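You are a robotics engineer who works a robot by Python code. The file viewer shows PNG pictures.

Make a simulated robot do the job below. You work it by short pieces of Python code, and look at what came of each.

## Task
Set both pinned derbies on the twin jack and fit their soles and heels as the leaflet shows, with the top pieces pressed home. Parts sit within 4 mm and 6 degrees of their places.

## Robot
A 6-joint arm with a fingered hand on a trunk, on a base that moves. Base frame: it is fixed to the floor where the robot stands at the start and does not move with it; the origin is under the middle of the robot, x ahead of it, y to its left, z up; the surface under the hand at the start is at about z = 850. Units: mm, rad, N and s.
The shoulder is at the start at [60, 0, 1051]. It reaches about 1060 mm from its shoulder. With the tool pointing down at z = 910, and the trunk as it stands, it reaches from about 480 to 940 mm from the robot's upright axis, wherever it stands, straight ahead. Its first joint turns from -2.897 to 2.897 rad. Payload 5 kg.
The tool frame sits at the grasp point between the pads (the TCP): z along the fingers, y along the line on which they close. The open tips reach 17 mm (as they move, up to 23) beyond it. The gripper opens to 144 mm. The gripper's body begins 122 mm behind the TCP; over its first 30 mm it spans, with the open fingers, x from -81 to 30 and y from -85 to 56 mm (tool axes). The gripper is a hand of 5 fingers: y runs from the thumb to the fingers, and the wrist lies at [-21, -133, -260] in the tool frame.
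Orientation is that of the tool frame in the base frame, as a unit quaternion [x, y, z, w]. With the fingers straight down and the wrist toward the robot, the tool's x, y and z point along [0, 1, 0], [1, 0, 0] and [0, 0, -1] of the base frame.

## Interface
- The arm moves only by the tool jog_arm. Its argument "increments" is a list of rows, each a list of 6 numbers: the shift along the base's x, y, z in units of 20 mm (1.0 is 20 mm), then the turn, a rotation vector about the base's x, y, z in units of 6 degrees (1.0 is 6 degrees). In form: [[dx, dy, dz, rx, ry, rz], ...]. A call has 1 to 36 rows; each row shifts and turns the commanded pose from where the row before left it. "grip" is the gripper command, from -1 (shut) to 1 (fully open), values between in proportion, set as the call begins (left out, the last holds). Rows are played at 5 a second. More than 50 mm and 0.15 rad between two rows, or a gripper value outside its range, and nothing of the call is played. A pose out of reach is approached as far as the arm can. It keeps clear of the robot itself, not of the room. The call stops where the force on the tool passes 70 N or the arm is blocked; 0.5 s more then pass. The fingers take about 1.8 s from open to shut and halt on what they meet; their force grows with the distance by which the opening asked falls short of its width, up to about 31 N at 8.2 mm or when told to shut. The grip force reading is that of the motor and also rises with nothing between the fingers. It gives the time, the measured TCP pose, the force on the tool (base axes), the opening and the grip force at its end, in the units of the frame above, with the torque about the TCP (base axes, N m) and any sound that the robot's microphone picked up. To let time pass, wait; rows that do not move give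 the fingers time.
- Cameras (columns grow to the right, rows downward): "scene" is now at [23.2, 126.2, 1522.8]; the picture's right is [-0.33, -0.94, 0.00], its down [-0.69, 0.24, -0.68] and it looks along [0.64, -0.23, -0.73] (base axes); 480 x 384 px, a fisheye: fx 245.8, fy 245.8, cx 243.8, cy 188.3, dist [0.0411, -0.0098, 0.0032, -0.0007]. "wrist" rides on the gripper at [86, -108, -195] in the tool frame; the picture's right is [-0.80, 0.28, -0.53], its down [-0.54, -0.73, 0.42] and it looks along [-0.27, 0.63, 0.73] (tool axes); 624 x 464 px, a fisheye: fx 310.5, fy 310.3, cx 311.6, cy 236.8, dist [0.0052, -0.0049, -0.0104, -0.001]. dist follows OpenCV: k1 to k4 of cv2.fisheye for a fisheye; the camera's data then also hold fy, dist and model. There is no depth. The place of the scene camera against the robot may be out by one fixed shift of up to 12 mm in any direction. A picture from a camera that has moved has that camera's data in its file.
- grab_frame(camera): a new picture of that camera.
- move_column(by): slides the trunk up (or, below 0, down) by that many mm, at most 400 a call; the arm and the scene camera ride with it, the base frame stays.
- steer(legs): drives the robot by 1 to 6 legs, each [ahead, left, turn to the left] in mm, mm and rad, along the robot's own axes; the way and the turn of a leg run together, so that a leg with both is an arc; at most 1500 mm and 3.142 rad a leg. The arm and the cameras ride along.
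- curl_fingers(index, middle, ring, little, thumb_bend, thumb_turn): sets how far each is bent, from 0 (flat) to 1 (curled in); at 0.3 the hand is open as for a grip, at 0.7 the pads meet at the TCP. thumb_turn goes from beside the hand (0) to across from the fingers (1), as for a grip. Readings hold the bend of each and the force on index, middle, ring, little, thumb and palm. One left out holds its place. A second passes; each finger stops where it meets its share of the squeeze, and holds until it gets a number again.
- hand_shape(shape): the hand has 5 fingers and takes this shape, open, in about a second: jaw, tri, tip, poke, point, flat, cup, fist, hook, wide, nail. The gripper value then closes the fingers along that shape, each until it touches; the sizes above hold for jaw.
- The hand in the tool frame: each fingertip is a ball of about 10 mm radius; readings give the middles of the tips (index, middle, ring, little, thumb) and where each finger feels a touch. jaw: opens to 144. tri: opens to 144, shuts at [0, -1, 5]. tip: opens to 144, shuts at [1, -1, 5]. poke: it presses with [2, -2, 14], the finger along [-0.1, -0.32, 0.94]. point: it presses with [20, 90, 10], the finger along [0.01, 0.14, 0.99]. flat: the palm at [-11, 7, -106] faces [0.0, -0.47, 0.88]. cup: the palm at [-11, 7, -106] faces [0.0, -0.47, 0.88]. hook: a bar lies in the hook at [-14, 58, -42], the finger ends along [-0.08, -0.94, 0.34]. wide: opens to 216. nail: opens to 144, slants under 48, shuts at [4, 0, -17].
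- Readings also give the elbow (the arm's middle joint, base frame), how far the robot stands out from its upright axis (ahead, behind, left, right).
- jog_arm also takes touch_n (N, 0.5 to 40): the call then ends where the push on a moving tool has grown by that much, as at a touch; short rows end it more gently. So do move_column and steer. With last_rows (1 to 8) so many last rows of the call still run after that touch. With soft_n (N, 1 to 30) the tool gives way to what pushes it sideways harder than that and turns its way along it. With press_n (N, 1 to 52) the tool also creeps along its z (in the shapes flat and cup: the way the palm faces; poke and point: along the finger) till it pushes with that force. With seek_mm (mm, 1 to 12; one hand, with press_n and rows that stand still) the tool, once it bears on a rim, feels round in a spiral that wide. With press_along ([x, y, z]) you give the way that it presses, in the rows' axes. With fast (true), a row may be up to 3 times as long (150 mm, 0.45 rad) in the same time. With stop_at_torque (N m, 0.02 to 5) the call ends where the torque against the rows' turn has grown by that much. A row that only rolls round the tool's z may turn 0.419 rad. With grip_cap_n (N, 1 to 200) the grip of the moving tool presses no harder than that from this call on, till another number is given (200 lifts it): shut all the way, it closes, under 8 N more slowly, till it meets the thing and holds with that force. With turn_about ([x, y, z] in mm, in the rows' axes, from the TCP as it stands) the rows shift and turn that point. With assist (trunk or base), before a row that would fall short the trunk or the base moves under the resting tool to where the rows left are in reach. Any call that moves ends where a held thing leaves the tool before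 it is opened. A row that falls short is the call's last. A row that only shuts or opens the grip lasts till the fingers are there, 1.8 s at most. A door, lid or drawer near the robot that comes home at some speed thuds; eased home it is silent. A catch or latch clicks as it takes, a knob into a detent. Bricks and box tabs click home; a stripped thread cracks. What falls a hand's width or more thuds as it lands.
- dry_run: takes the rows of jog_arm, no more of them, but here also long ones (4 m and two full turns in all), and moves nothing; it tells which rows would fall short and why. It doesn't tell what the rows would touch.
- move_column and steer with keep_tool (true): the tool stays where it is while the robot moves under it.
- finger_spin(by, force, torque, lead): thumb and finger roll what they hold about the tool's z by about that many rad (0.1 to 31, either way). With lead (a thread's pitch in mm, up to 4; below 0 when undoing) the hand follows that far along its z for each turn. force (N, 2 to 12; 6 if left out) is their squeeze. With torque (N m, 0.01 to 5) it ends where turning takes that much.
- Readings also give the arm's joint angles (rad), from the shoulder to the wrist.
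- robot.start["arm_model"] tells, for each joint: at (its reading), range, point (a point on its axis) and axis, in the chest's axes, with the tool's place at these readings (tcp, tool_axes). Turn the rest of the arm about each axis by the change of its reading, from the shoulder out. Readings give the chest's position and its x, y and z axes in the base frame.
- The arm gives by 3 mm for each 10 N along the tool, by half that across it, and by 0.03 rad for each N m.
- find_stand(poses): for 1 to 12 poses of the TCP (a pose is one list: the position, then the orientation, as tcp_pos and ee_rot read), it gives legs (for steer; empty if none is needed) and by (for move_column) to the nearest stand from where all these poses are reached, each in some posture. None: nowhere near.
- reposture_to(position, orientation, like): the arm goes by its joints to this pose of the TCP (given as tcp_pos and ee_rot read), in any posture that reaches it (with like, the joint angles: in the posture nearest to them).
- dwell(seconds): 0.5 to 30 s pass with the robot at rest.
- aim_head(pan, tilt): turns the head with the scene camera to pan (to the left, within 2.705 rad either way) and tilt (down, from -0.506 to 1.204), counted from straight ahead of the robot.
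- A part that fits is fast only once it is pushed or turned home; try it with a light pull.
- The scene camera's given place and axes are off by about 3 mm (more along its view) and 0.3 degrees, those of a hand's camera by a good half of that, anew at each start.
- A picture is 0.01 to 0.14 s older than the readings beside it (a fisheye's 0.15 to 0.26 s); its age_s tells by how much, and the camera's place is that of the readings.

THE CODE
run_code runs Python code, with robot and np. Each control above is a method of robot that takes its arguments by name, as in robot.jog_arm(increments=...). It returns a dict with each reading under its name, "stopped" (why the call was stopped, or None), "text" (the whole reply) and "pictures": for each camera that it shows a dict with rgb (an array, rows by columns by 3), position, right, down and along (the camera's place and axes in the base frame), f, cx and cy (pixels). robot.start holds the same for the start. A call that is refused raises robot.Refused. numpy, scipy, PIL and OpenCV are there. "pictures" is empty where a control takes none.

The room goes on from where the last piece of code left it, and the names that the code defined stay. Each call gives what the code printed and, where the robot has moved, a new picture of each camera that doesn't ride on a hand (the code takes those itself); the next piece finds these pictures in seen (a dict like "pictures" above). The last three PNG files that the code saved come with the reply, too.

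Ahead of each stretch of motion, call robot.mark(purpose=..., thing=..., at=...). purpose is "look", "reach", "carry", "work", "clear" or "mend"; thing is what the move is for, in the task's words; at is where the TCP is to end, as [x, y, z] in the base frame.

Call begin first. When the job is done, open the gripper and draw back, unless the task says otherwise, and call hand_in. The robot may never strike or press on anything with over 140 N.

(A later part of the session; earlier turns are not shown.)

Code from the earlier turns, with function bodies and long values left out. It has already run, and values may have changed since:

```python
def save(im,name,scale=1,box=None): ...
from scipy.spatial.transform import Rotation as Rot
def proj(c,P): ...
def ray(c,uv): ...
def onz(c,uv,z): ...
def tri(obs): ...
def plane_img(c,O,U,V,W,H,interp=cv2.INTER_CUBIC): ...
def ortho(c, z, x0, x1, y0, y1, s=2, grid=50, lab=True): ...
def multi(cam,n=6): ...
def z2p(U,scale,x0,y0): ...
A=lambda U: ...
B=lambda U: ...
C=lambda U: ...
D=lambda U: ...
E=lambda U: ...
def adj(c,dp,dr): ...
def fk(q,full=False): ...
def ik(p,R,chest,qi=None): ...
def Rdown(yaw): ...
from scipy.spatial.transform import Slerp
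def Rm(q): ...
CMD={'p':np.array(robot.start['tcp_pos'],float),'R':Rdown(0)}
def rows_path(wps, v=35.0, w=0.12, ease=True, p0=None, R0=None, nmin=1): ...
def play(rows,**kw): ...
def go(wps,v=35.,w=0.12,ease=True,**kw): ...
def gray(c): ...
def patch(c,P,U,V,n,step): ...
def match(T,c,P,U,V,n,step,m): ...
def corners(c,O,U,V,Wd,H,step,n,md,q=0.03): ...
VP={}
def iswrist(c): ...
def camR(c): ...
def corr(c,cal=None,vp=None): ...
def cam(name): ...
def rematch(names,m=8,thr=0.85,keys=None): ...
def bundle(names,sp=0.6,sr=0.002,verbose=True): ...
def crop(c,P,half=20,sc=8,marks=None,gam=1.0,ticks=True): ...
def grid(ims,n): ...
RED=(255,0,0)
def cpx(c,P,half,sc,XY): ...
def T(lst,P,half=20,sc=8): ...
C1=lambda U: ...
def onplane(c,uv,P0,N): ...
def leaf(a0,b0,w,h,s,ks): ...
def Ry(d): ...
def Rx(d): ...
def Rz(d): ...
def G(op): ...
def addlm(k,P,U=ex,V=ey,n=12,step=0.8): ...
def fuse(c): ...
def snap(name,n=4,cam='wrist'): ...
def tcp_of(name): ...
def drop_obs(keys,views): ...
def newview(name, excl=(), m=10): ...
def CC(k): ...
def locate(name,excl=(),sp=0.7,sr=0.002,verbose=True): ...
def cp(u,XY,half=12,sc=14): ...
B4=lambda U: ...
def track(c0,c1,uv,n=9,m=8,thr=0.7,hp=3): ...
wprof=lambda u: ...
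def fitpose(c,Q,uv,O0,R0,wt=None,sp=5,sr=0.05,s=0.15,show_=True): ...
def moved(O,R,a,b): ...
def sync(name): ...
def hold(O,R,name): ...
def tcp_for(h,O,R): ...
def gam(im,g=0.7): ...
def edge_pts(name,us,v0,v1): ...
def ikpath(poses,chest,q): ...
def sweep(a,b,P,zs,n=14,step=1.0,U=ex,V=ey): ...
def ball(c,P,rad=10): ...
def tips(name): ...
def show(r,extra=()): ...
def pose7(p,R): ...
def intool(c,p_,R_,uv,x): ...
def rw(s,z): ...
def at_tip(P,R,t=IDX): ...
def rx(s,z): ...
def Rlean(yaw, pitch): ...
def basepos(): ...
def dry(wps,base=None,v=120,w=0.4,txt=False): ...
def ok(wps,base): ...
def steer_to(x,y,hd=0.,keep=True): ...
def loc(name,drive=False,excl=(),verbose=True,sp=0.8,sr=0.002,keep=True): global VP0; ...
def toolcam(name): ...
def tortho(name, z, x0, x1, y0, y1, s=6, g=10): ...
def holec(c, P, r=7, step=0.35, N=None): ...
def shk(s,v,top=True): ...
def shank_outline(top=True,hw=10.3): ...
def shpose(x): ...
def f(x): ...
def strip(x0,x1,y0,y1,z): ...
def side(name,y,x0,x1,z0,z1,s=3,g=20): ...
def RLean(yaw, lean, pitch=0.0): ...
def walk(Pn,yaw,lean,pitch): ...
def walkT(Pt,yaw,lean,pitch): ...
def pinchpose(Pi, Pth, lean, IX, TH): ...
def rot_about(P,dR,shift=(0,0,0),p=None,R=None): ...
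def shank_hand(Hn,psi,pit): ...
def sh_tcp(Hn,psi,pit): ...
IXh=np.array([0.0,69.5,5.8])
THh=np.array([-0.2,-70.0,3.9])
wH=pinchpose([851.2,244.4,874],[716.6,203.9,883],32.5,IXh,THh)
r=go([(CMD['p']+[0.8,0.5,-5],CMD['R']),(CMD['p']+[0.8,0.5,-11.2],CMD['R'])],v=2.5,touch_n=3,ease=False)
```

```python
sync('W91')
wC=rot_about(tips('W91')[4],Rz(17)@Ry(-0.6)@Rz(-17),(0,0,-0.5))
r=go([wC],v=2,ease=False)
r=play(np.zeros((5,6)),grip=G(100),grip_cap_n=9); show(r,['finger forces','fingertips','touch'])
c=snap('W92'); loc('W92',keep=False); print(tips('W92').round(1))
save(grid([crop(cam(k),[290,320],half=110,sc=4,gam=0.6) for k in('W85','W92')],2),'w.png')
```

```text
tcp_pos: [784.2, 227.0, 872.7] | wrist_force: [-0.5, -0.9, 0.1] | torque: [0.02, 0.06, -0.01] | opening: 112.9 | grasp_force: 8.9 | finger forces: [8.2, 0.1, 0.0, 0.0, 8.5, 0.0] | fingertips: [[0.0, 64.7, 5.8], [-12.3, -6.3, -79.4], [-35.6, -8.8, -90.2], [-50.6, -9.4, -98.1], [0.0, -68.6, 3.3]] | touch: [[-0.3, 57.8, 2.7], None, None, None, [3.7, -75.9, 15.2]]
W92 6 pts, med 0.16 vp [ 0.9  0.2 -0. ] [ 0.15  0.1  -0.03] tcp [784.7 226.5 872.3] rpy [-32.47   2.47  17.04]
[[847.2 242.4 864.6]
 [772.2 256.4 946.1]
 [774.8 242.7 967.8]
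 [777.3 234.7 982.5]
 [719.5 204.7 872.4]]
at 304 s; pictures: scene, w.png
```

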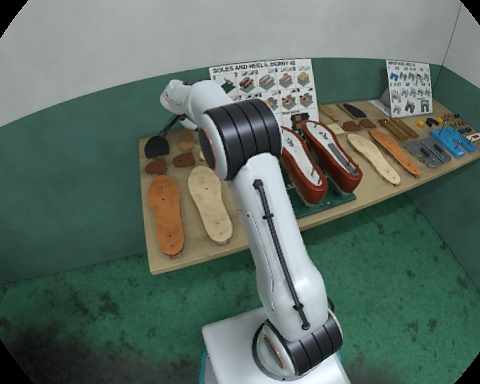

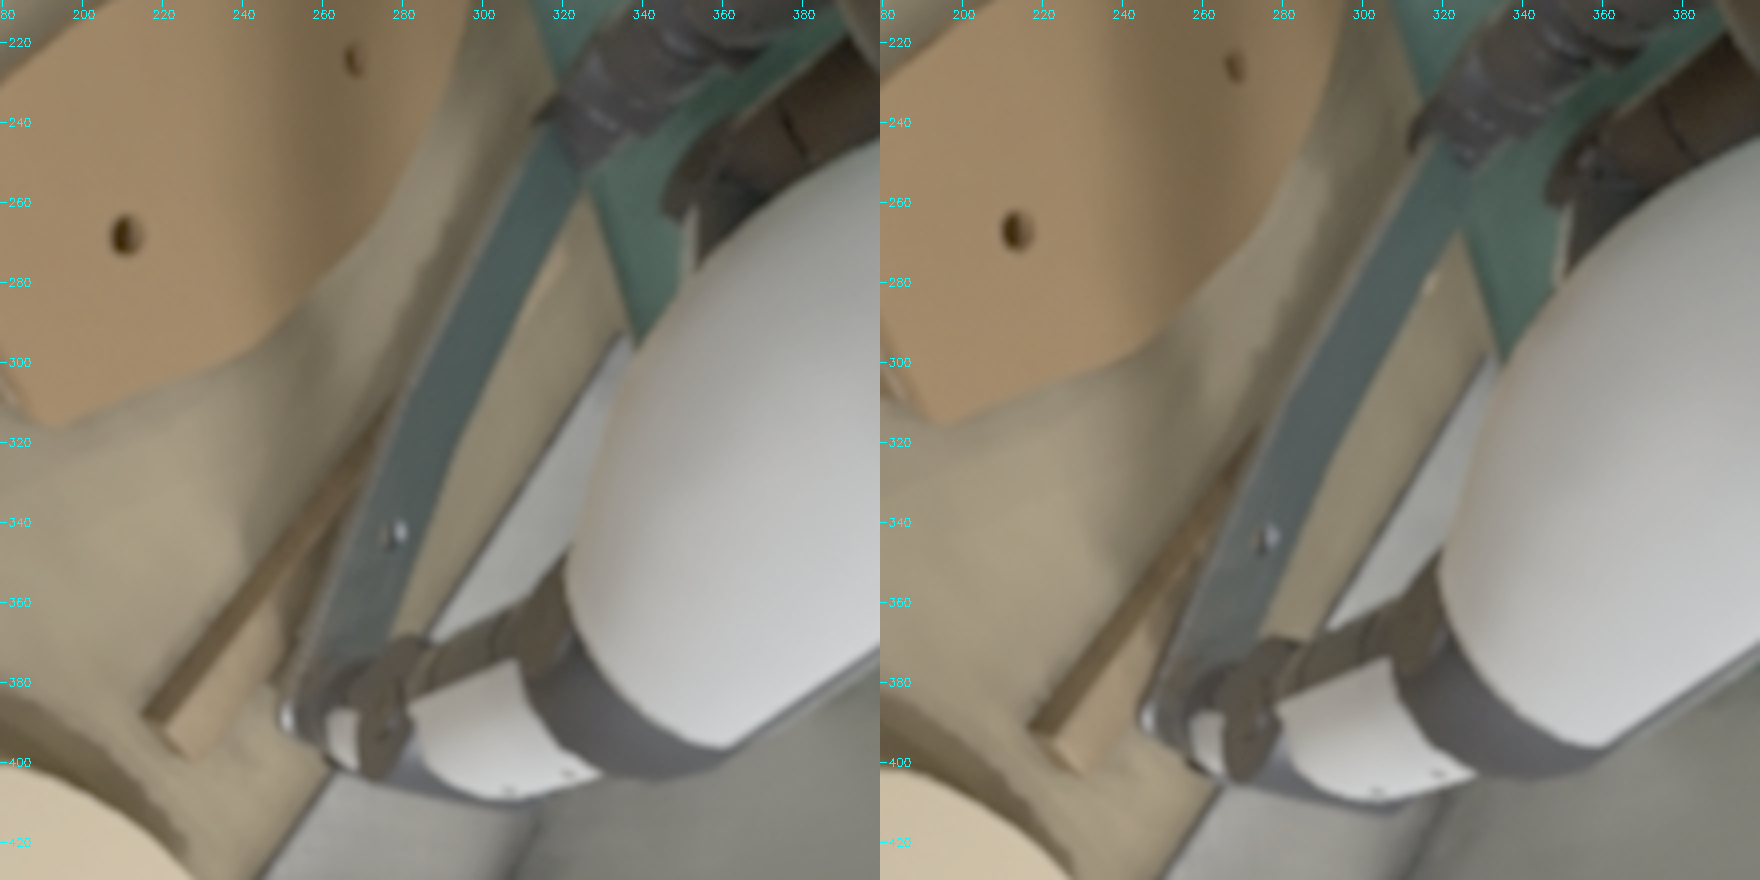

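```python
sync('W92')
Rc=CMD['R'].copy()
robot.mark(purpose='mend',thing='left shank',at=[510,168,866])
r=go([(CMD['p']+[0,1,6],Rc),(np.array([778,238,888.]),Rc),(np.array([750,240,890.]),Rc)],v=6); show(r,['finger forces','touch'])
c=snap('W93'); loc('W93',keep=False)
save(grid([crop(cam(k),[290,320],half=110,sc=4,gam=0.6) for k in('W92','W93')],2),'w.png')
Rd=Rz(17)@Ry(-3)@Rz(-17)@Rc
print(dry([(np.array([660,228,890.]),Rc),(np.array([550,180,888.]),Rd),(np.array([508,168,866.]),Rd)]))
```

```text
tcp_pos: [748.7, 241.1, 889.6] | wrist_force: [-0.5, 0.9, 0.0] | torque: [0.02, -0.05, 0.02] | opening: 112.8 | grasp_force: 8.8 | finger forces: [8.4, 0.0, 0.0, 0.1, 8.1, 0.0] | touch: [[0.5, 58.6, 2.7], None, None, None, [5.1, -74.9, 16.2]]
W93 15 pts, med 0.16 vp [ 2.2  0.8 -0.2] [ 0.01  0.13 -0.01] tcp [751.2 241.  889.1] rpy [-32.48   2.39  17.07]
every row is in reach
at 307 s; pictures: scene, w.png
```

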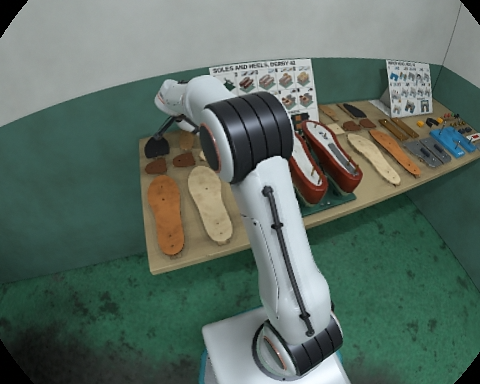

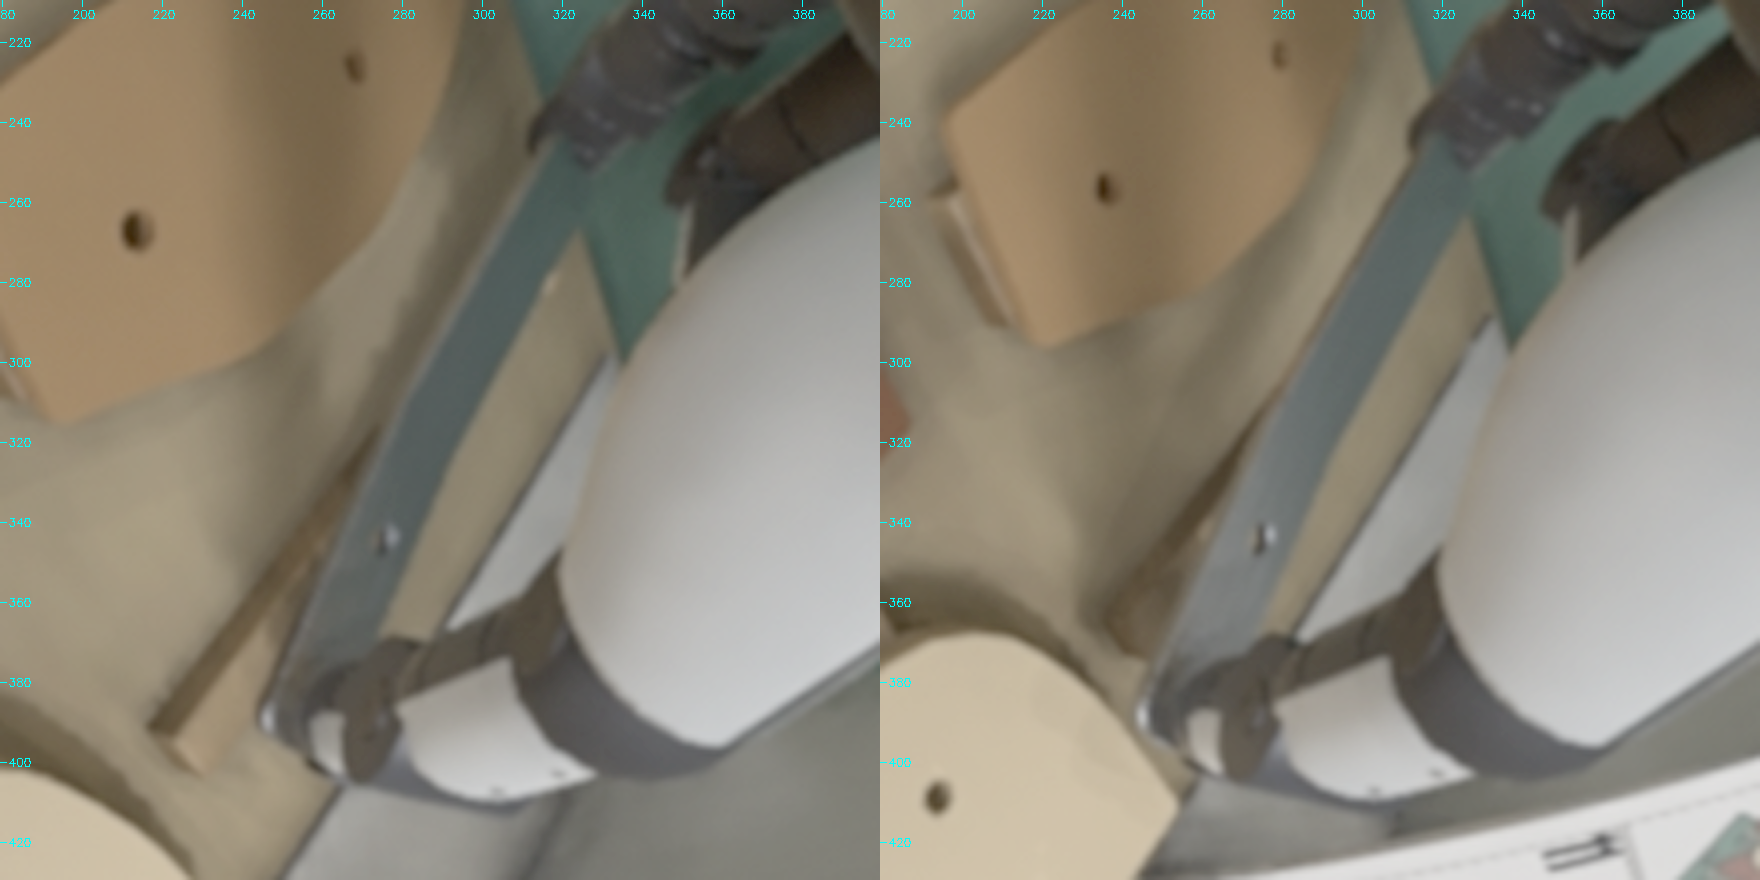

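```python
sync('W93')
r=go([(np.array([660,228,890.]),Rc),(np.array([552,182,888.]),Rd),(np.array([510,169,877.]),Rd)],v=18); show(r,['finger forces','touch'])
r=go([(np.array([508,168,865.5]),Rd)],v=3,touch_n=2.5,ease=False); show(r,['finger forces','touch'])
c=snap('W94'); loc('W94',keep=False)
save(c,'w.png',1.6)
```

```text
stopped: stopped in row 16: the held thing left the tool; the commanded pose is now the measured one | tcp_pos: [513.1, 172.1, 881.7] | wrist_force: [0.5, 0.6, -0.2] | torque: [-0.03, 0.01, 0.01] | opening: 99.6 | grasp_force: 0.0 | finger forces: [0.1, 0.0, 0.1, 0.0, 0.1, 0.0]
stopped: stopped in row 5: the force on the tool changed by as much as was asked; the commanded pose now lies on the row's line, as far along as the tool got | tcp_pos: [509.1, 169.1, 871.9] | wrist_force: [-0.4, 0.2, 1.9] | torque: [-0.01, 0.0, 0.03] | opening: 100.1 | grasp_force: 0.1 | finger forces: [0.5, 0.1, 0.0, 0.0, 0.6, 0.0] | touch: [[5.9, 58.9, 13.7], None, None, None, [3.0, -68.7, 16.5]]
W94 6 pts, med 0.12 vp [0.8 0.1 0.8] [ 0.01 -0.04  0.  ] tcp [510.  168.  872.1] rpy [-32.49  -0.72  17.07]
at 312 s; pictures: scene, w.png
```

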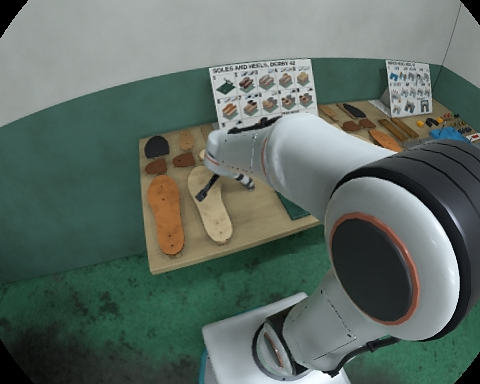

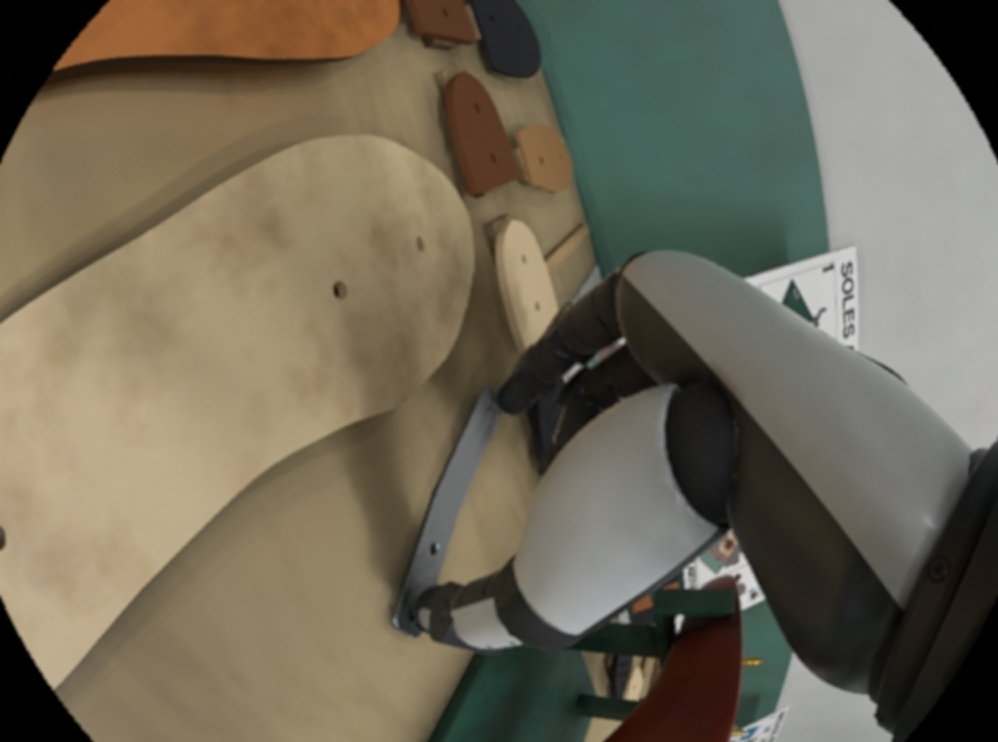

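```python
save(gam(grid([ortho(cam('W94'),z,410,600,110,220,s=5,grid=10) for z in (853,857)],2),0.6),'o.png')
sync('W94')
Rn=Rdown(-73)
robot.mark(purpose='reach',thing='left shank',at=[500,167,845])
wps=[(CMD['p']+[0,0,16],CMD['R']),(np.array([502,168,897.]),Slerp([0,1],Rot.from_matrix([CMD['R'],Rn]))(0.35).as_matrix()),(np.array([496,166,880.]),Rn)]
print(dry(wps))
r=go(wps[:1],v=8,ease=False)
r=go(wps[1:],v=12,w=0.11,grip=G(31),grip_cap_n=200); show(r,['finger forces','fingertips'])
c=snap('W95'); loc('W95',keep=False); print(tips('W95').round(1)); save(c,'w.png',1.8)
```

```text
every row is in reach
tcp_pos: [495.6, 165.8, 879.9] | wrist_force: [-0.4, 0.9, 0.7] | torque: [0.04, -0.02, 0.01] | opening: 32.7 | grasp_force: 0.1 | finger forces: [0.0, 0.0, 0.1, 0.0, 0.0, 0.0] | fingertips: [[2.4, 25.0, -16.3], [-13.1, -5.8, -67.0], [-35.3, -10.0, -78.9], [-51.4, -12.0, -87.1], [3.5, -27.2, -17.8]]
W95 21 pts, med 0.31 vp [-1.9 -1.1 -0.3] [-0.35  0.02  0.28] tcp [494.2 165.1 878.8] rpy [  0.09  -0.35 -72.75]
[[503.8 142.  895.3]
 [479.7 167.1 945.8]
 [457.2 164.6 957.6]
 [441.2 161.8 965.8]
 [489.4 192.2 896.5]]
at 317 s; pictures: scene, o.png, w.png
```

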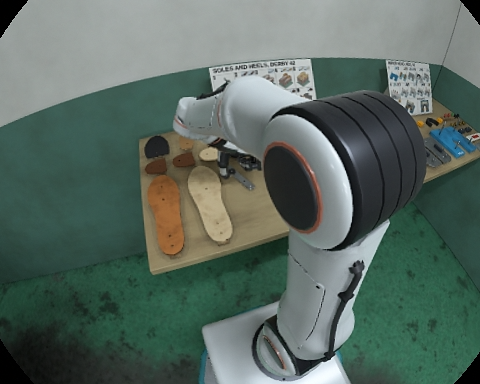

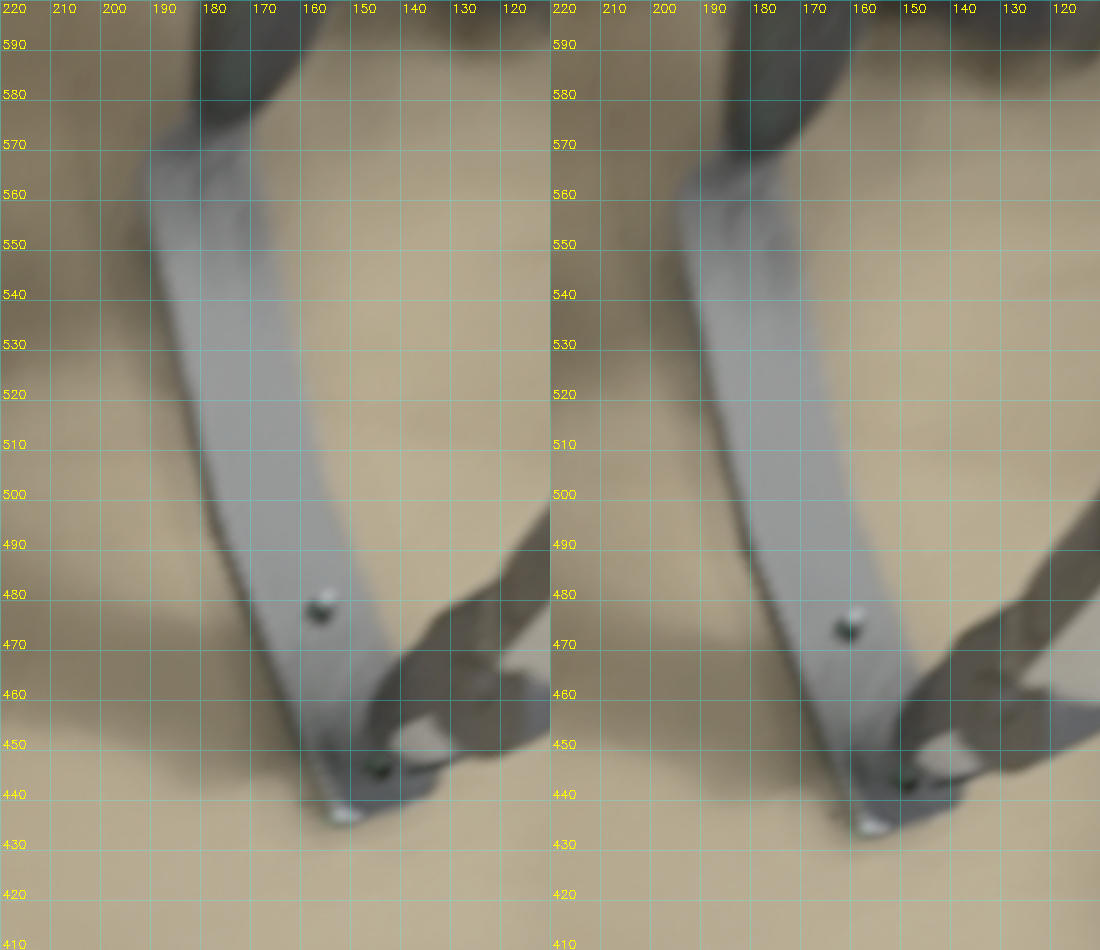

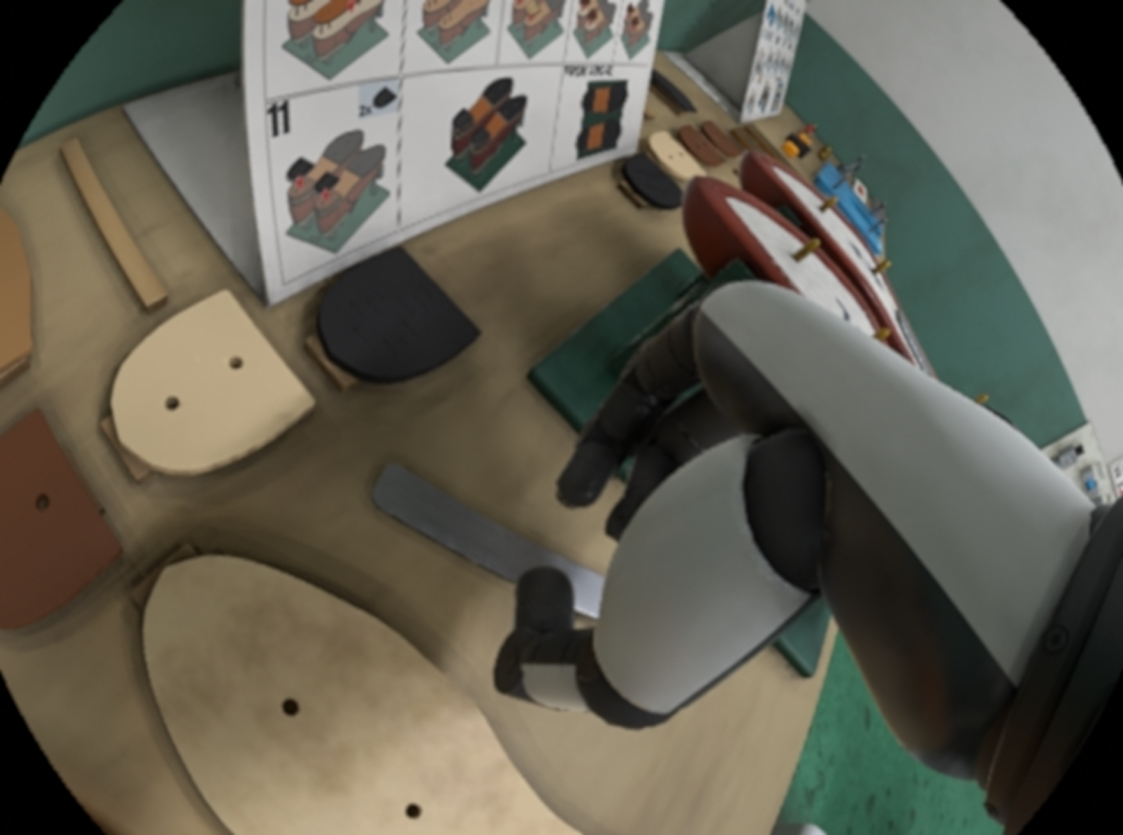

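```python
save(gam(grid([ortho(cam('W95'),853,420,600,110,250,s=5,grid=10)],1),0.7),'o.png')
cS=snap('S95',cam='scene'); save(crop(cS,[480,160,855],half=40,sc=12,gam=0.8),'w.png')
```

```text
at 317 s; pictures: o.png, w.png
```

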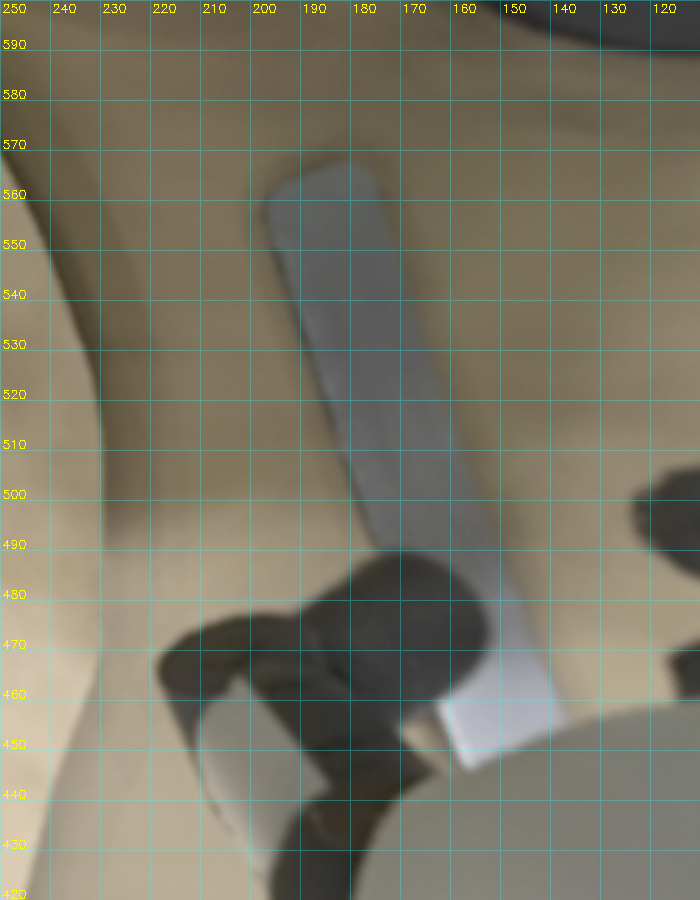

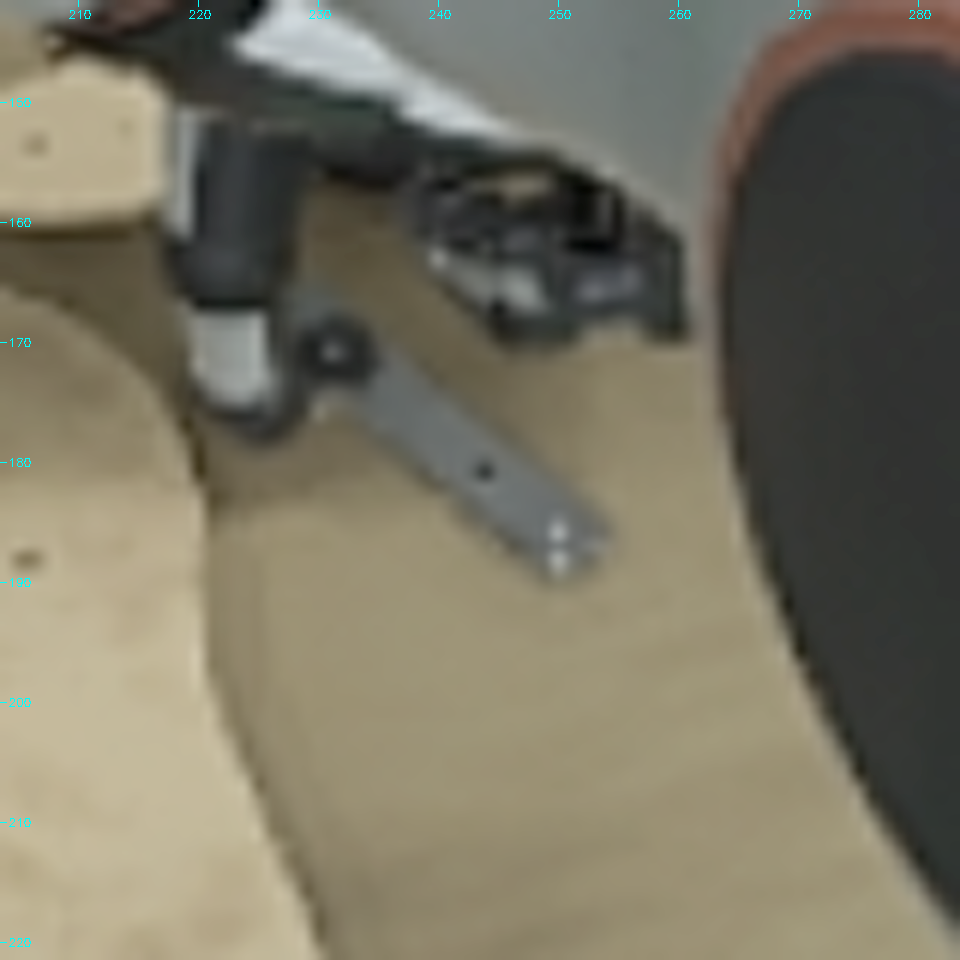

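```python
VP0=np.array([-1.0,-0.6,0.0,0,0,0.002]); sync('W95')
Rn=Rdown(-73)
r=go([(np.array([493.4,162.9,860.]),Rn),(np.array([493.4,162.9,849.5]),Rn)],v=6,touch_n=3); show(r,['finger forces'])
r=play(np.zeros((5,6)),press_n=3); show(r,['finger forces','fingertips','touch'])
c=snap('W96'); loc('W96',keep=False); print(tips('W96').round(1))
save(crop(cam('W96'),[300,310],half=90,sc=6,gam=0.7),'w.png')
```

```text
tcp_pos: [496.9, 164.3, 850.8] | wrist_force: [0.5, 0.0, 0.3] | torque: [0.05, -0.01, 0.01] | opening: 32.7 | grasp_force: 0.0 | finger forces: [0.0, 0.0, 0.0, 0.0, 0.1, 0.0]
tcp_pos: [495.1, 164.2, 844.3] | wrist_force: [-0.8, -0.7, 0.8] | torque: [0.0, 0.0, 0.0] | opening: 32.7 | grasp_force: 0.1 | finger forces: [0.6, 0.0, 0.0, 0.0, 0.0, 0.1] | fingertips: [[2.4, 25.0, -16.3], [-13.1, -5.8, -67.0], [-35.3, -10.0, -78.9], [-51.4, -12.0, -87.1], [3.5, -27.2, -17.8]] | touch: [[7.4, 20.4, -5.9], None, None, None, None]
W96 13 pts, med 0.4 vp [-2.  -1.2  0.1] [ 0.08 -0.09 -0.03] tcp [493.5 162.9 844.4] rpy [ -0.11   0.18 -72.87]
[[503.2 139.7 860.6]
 [479.5 164.5 911.4]
 [457.1 161.9 923.4]
 [441.1 159.  931.6]
 [488.9 189.9 862.3]]
at 320 s; pictures: scene, w.png
```

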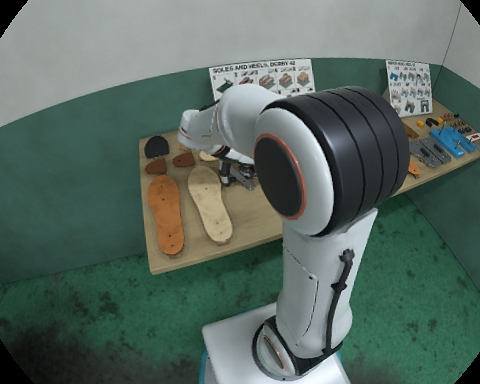

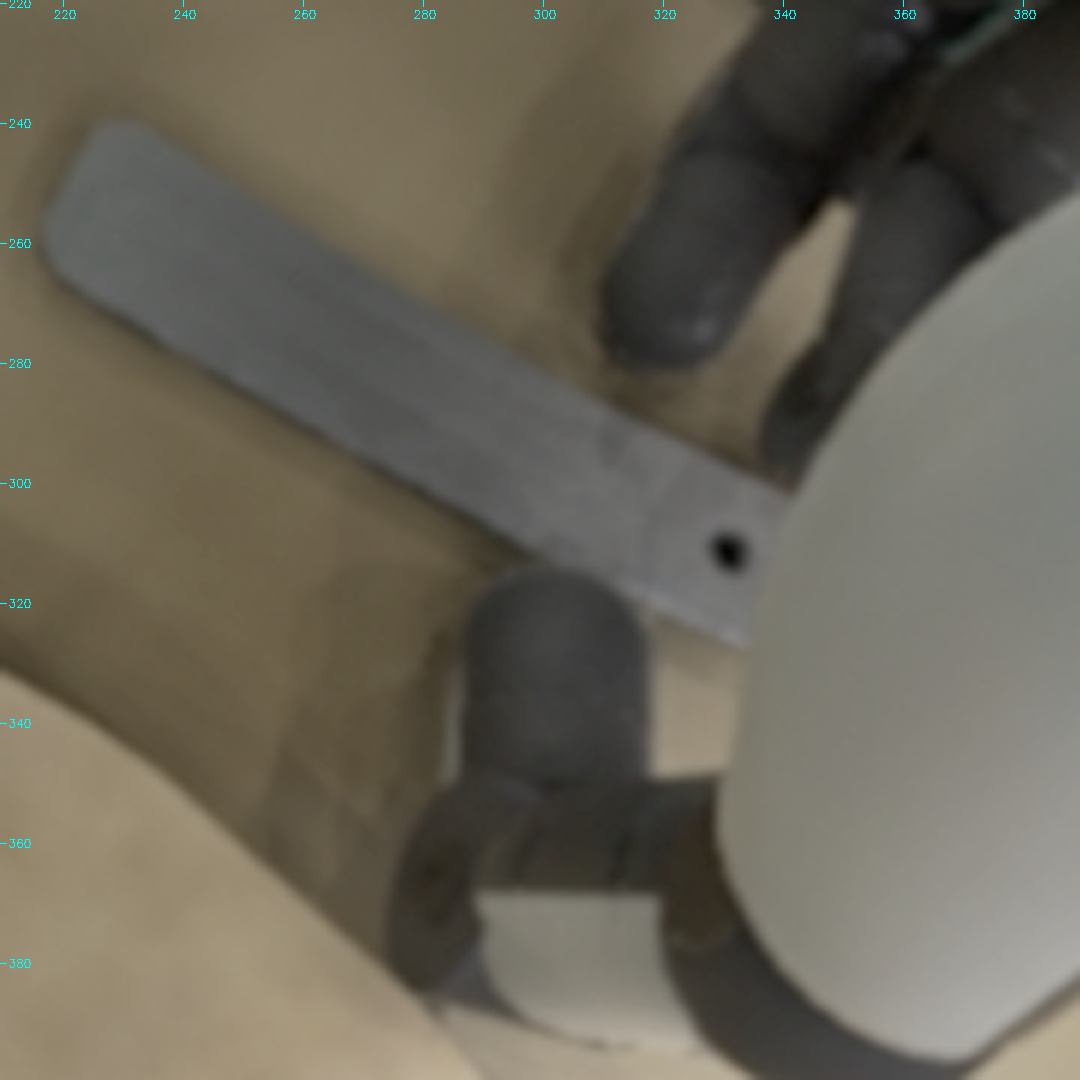

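```python
r=play(np.zeros((4,6)),press_n=3); show(r,['finger forces','touch'])
r=play(np.zeros((8,6)),grip=-1.0,grip_cap_n=5,press_n=3); show(r,['finger forces','fingertips','touch'])
c=snap('W97'); loc('W97',keep=False); print(tips('W97').round(1))
save(grid([crop(cam(k),[300,310],half=90,sc=5,gam=0.7) for k in('W96','W97')],2),'w.png')
```

```text
tcp_pos: [495.0, 164.5, 844.6] | wrist_force: [1.6, 0.4, 3.1] | torque: [-0.05, -0.01, 0.04] | opening: 30.5 | grasp_force: 0.0 | finger forces: [2.7, 0.0, 0.0, 0.0, 0.1, 0.0] | touch: [[7.9, 19.6, -4.4], None, None, None, None]
tcp_pos: [495.2, 164.5, 844.1] | wrist_force: [-0.3, -1.1, 3.6] | torque: [-0.04, -0.03, 0.0] | opening: 15.2 | grasp_force: 4.4 | finger forces: [8.0, 0.0, 0.0, 0.1, 4.7, 0.0] | fingertips: [[4.2, 16.6, -16.9], [-12.4, -3.8, -80.7], [-35.7, -7.0, -90.0], [-51.7, -8.8, -98.6], [3.1, -20.2, -18.1]] | touch: [[2.6, 9.7, -7.2], None, None, None, [-2.7, -12.7, -6.7]]
W97 13 pts, med 0.35 vp [-2.5 -1.3 -1.2] [ 0.08 -0.03 -0.03] tcp [493.1 163.1 842.8] rpy [-5.000e-02  1.700e-01 -7.292e+01]
[[502.  148.4 859.7]
 [480.3 162.8 923.6]
 [457.1 159.  932.9]
 [441.3 156.  941.5]
 [490.2 183.2 861. ]]
at 324 s; pictures: scene, w.png
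```

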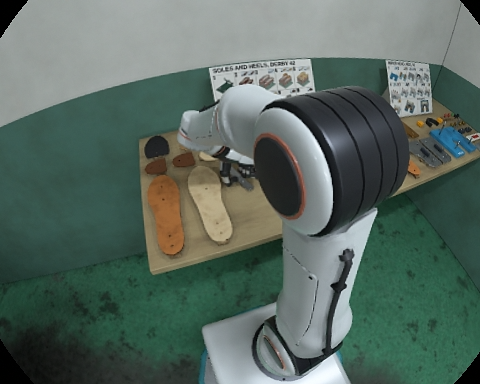

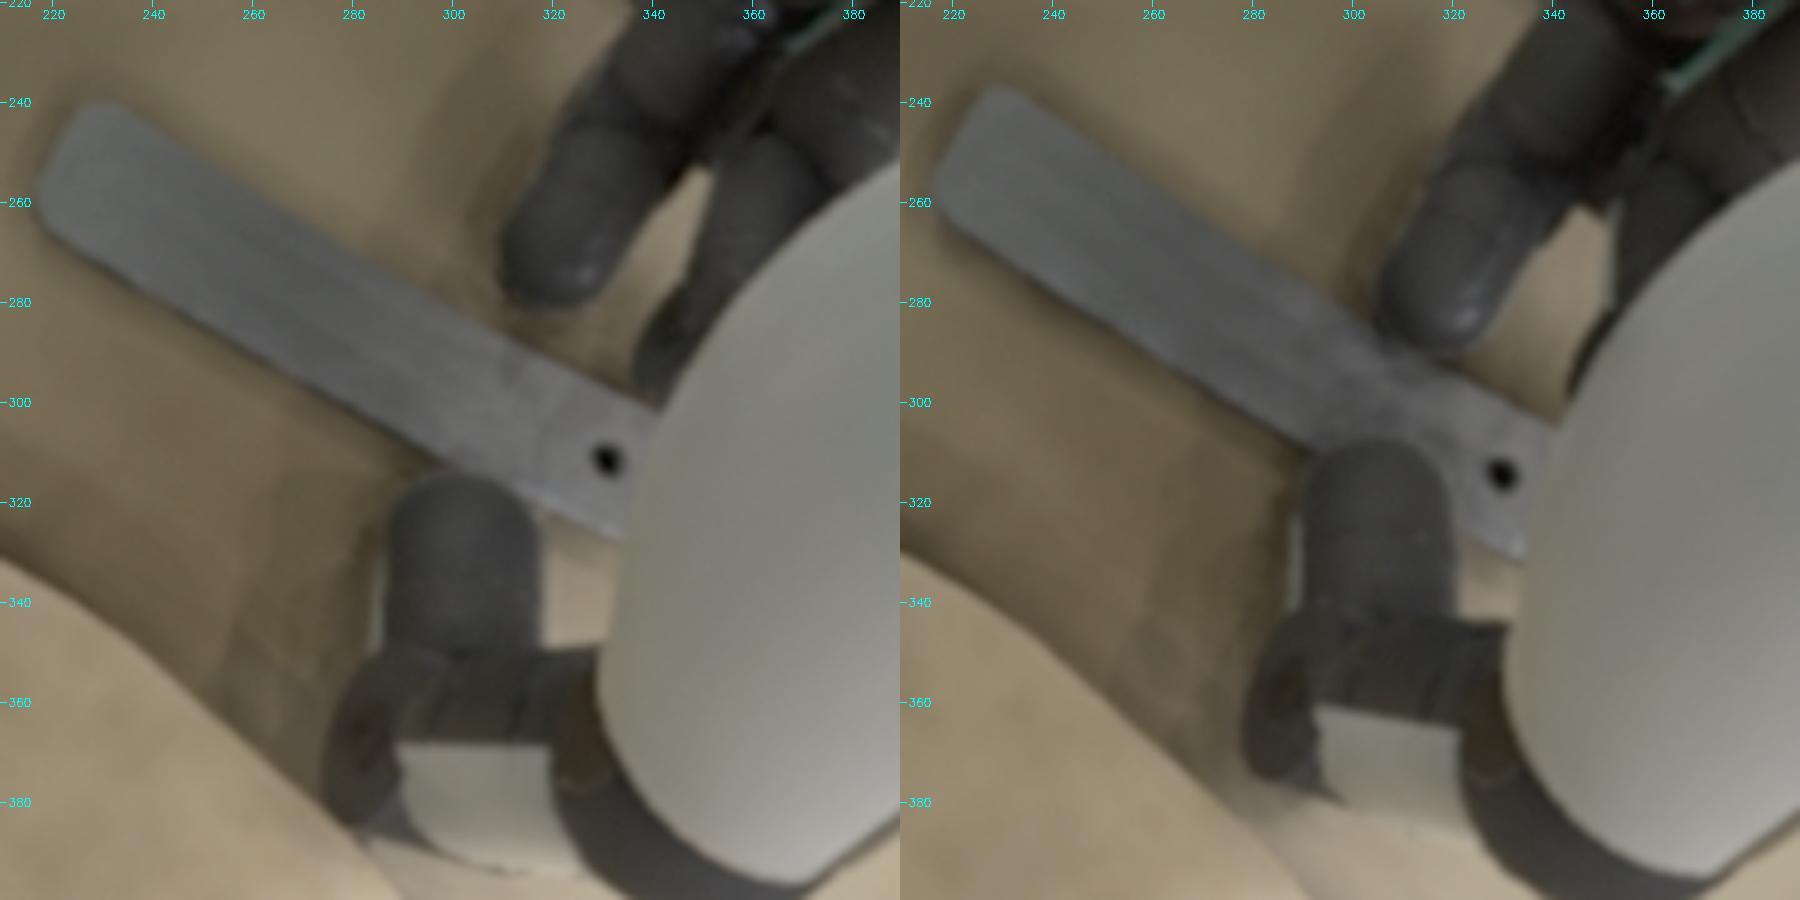

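```python
sync('W97')
robot.mark(purpose='carry',thing='left shank',at=[348,22,975])
r=go([(CMD['p']+[0,0,9],CMD['R'])],v=4.5,ease=False); show(r,['finger forces','fingertips','touch'])
c=snap('W98'); loc('W98',keep=False); print(tips('W98').round(1))
save(grid([crop(cam(k),[300,310],half=90,sc=5,gam=0.7) for k in('W97','W98')],2),'w.png')
```

```text
tcp_pos: [495.7, 163.8, 851.8] | wrist_force: [0.0, 0.5, -0.4] | torque: [0.0, -0.02, 0.04] | opening: 14.8 | grasp_force: 5.4 | finger forces: [4.1, 0.0, 0.0, 0.0, 4.1, 0.0] | fingertips: [[4.2, 16.6, -16.9], [-12.4, -3.8, -80.7], [-35.7, -7.0, -90.0], [-51.7, -8.8, -98.6], [3.1, -20.2, -18.1]] | touch: [[-2.0, 8.6, -8.4], None, None, None, [-2.8, -13.2, -6.9]]
W98 13 pts, med 0.37 vp [-3.3 -0.6 -1.3] [-0.05 -0.07 -0.09] tcp [492.8 163.4 850.8] rpy [ -0.2    0.28 -72.91]
[[501.8 148.7 867.6]
 [480.2 163.1 931.5]
 [457.  159.2 940.9]
 [441.2 156.2 949.6]
 [489.9 183.5 868.9]]
at 324 s; pictures: scene, w.png
```

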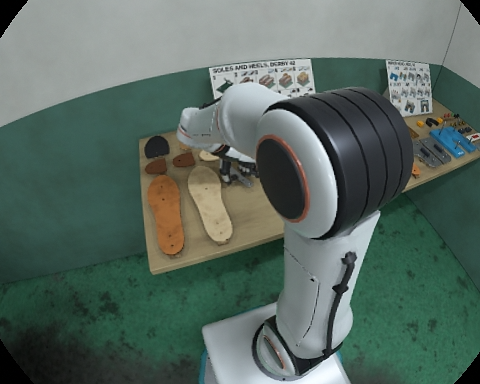

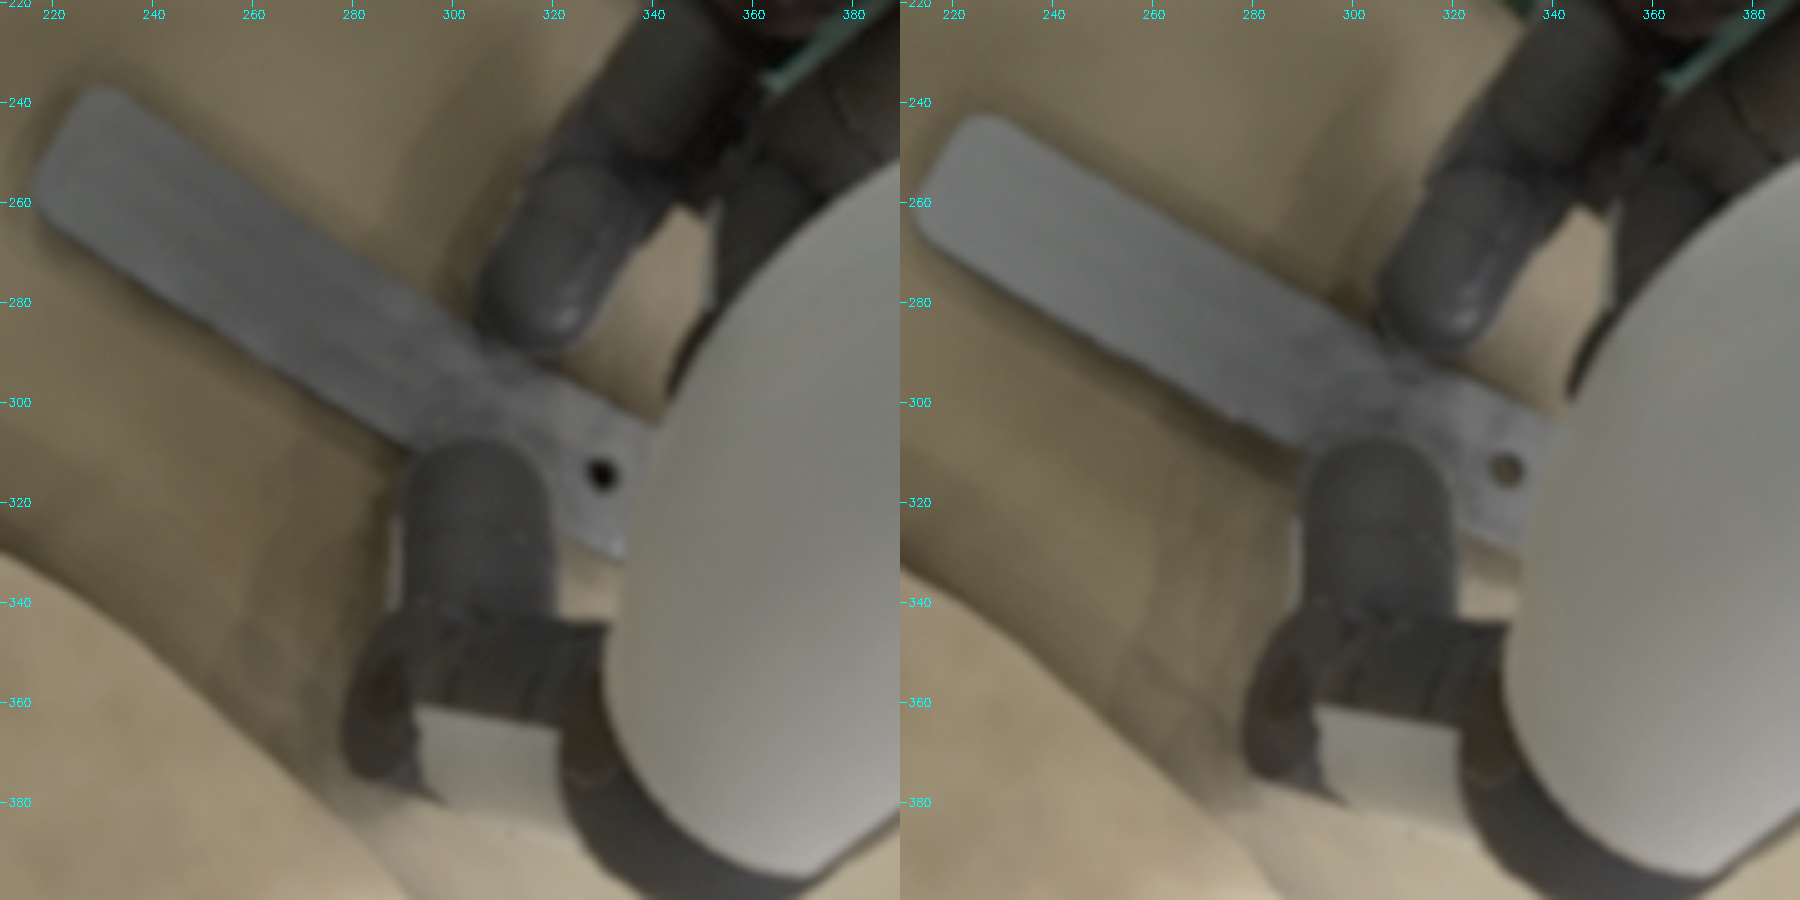

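```python
sync('W98')
robot.mark(purpose='mend',thing='left shank',at=[464,155,845])
r=go([(CMD['p']+[0,0,-5.5],CMD['R'])],v=3,ease=False); show(r,['finger forces'])
r=play(np.zeros((2,6)),grip=G(33)); show(r,['finger forces','fingertips'])
Rn2=RLean(-73.5,0,1.0)
pn=CMD['p']+Rn@np.array([-31,-1.2,0]); pn[2]=845.2
r=go([(CMD['p']+Rn@np.array([-6,-0.3,-1.2]),Rn),(pn+[0,0,1],Rn2)],v=7); 
r=play(np.zeros((6,6)),press_n=3); show(r,['finger forces','fingertips','touch'])
c=snap('W99'); loc('W99',keep=False); print(tips('W99').round(1))
save(crop(cam('W99'),[280,300],half=110,sc=5,gam=0.7),'w.png')
save(gam(grid([tortho('W99',-10,-30,120,-50,50,7)],1),0.7),'o.png')
```

```text
tcp_pos: [494.4, 165.1, 847.7] | wrist_force: [-0.8, -0.2, -0.9] | torque: [-0.04, 0.01, -0.01] | opening: 14.8 | grasp_force: 5.2 | finger forces: [4.2, 0.1, 0.0, 0.1, 4.2, 0.0]
tcp_pos: [494.7, 164.6, 847.4] | wrist_force: [-0.2, 0.0, 0.1] | torque: [-0.01, 0.04, 0.02] | opening: 32.8 | grasp_force: 0.0 | finger forces: [0.1, 0.0, 0.1, 0.0, 0.0, 0.0] | fingertips: [[2.7, 26.7, -16.1], [-12.3, -5.4, -66.9], [-36.7, -10.5, -79.2], [-51.8, -11.2, -89.1], [3.1, -28.2, -17.4]]
tcp_pos: [465.7, 156.4, 843.4] | wrist_force: [-1.3, -0.1, 4.1] | torque: [-0.03, -0.02, -0.02] | opening: 33.3 | grasp_force: 0.1 | finger forces: [2.6, 0.1, 0.1, 0.0, 0.9, 0.0] | fingertips: [[2.7, 26.7, -16.1], [-12.3, -5.4, -66.9], [-36.7, -10.5, -79.2], [-51.9, -11.5, -87.8], [3.1, -28.2, -17.4]] | touch: [[8.1, 20.7, -6.3], None, None, None, [2.6, -26.9, -6.8]]
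W99 12 pts, med 0.3 vp [-2.2 -1.3 -0.6] [-0.06 -0.13  0.07] tcp [463.1 154.5 842.5] rpy [  0.18  -1.24 -73.8 ]
[[473.  129.9 859.2]
 [449.1 157.6 909.2]
 [424.2 155.9 921.3]
 [409.2 152.8 929.8]
 [458.  182.8 859.3]]
at 330 s; pictures: scene, w.png, o.png
```

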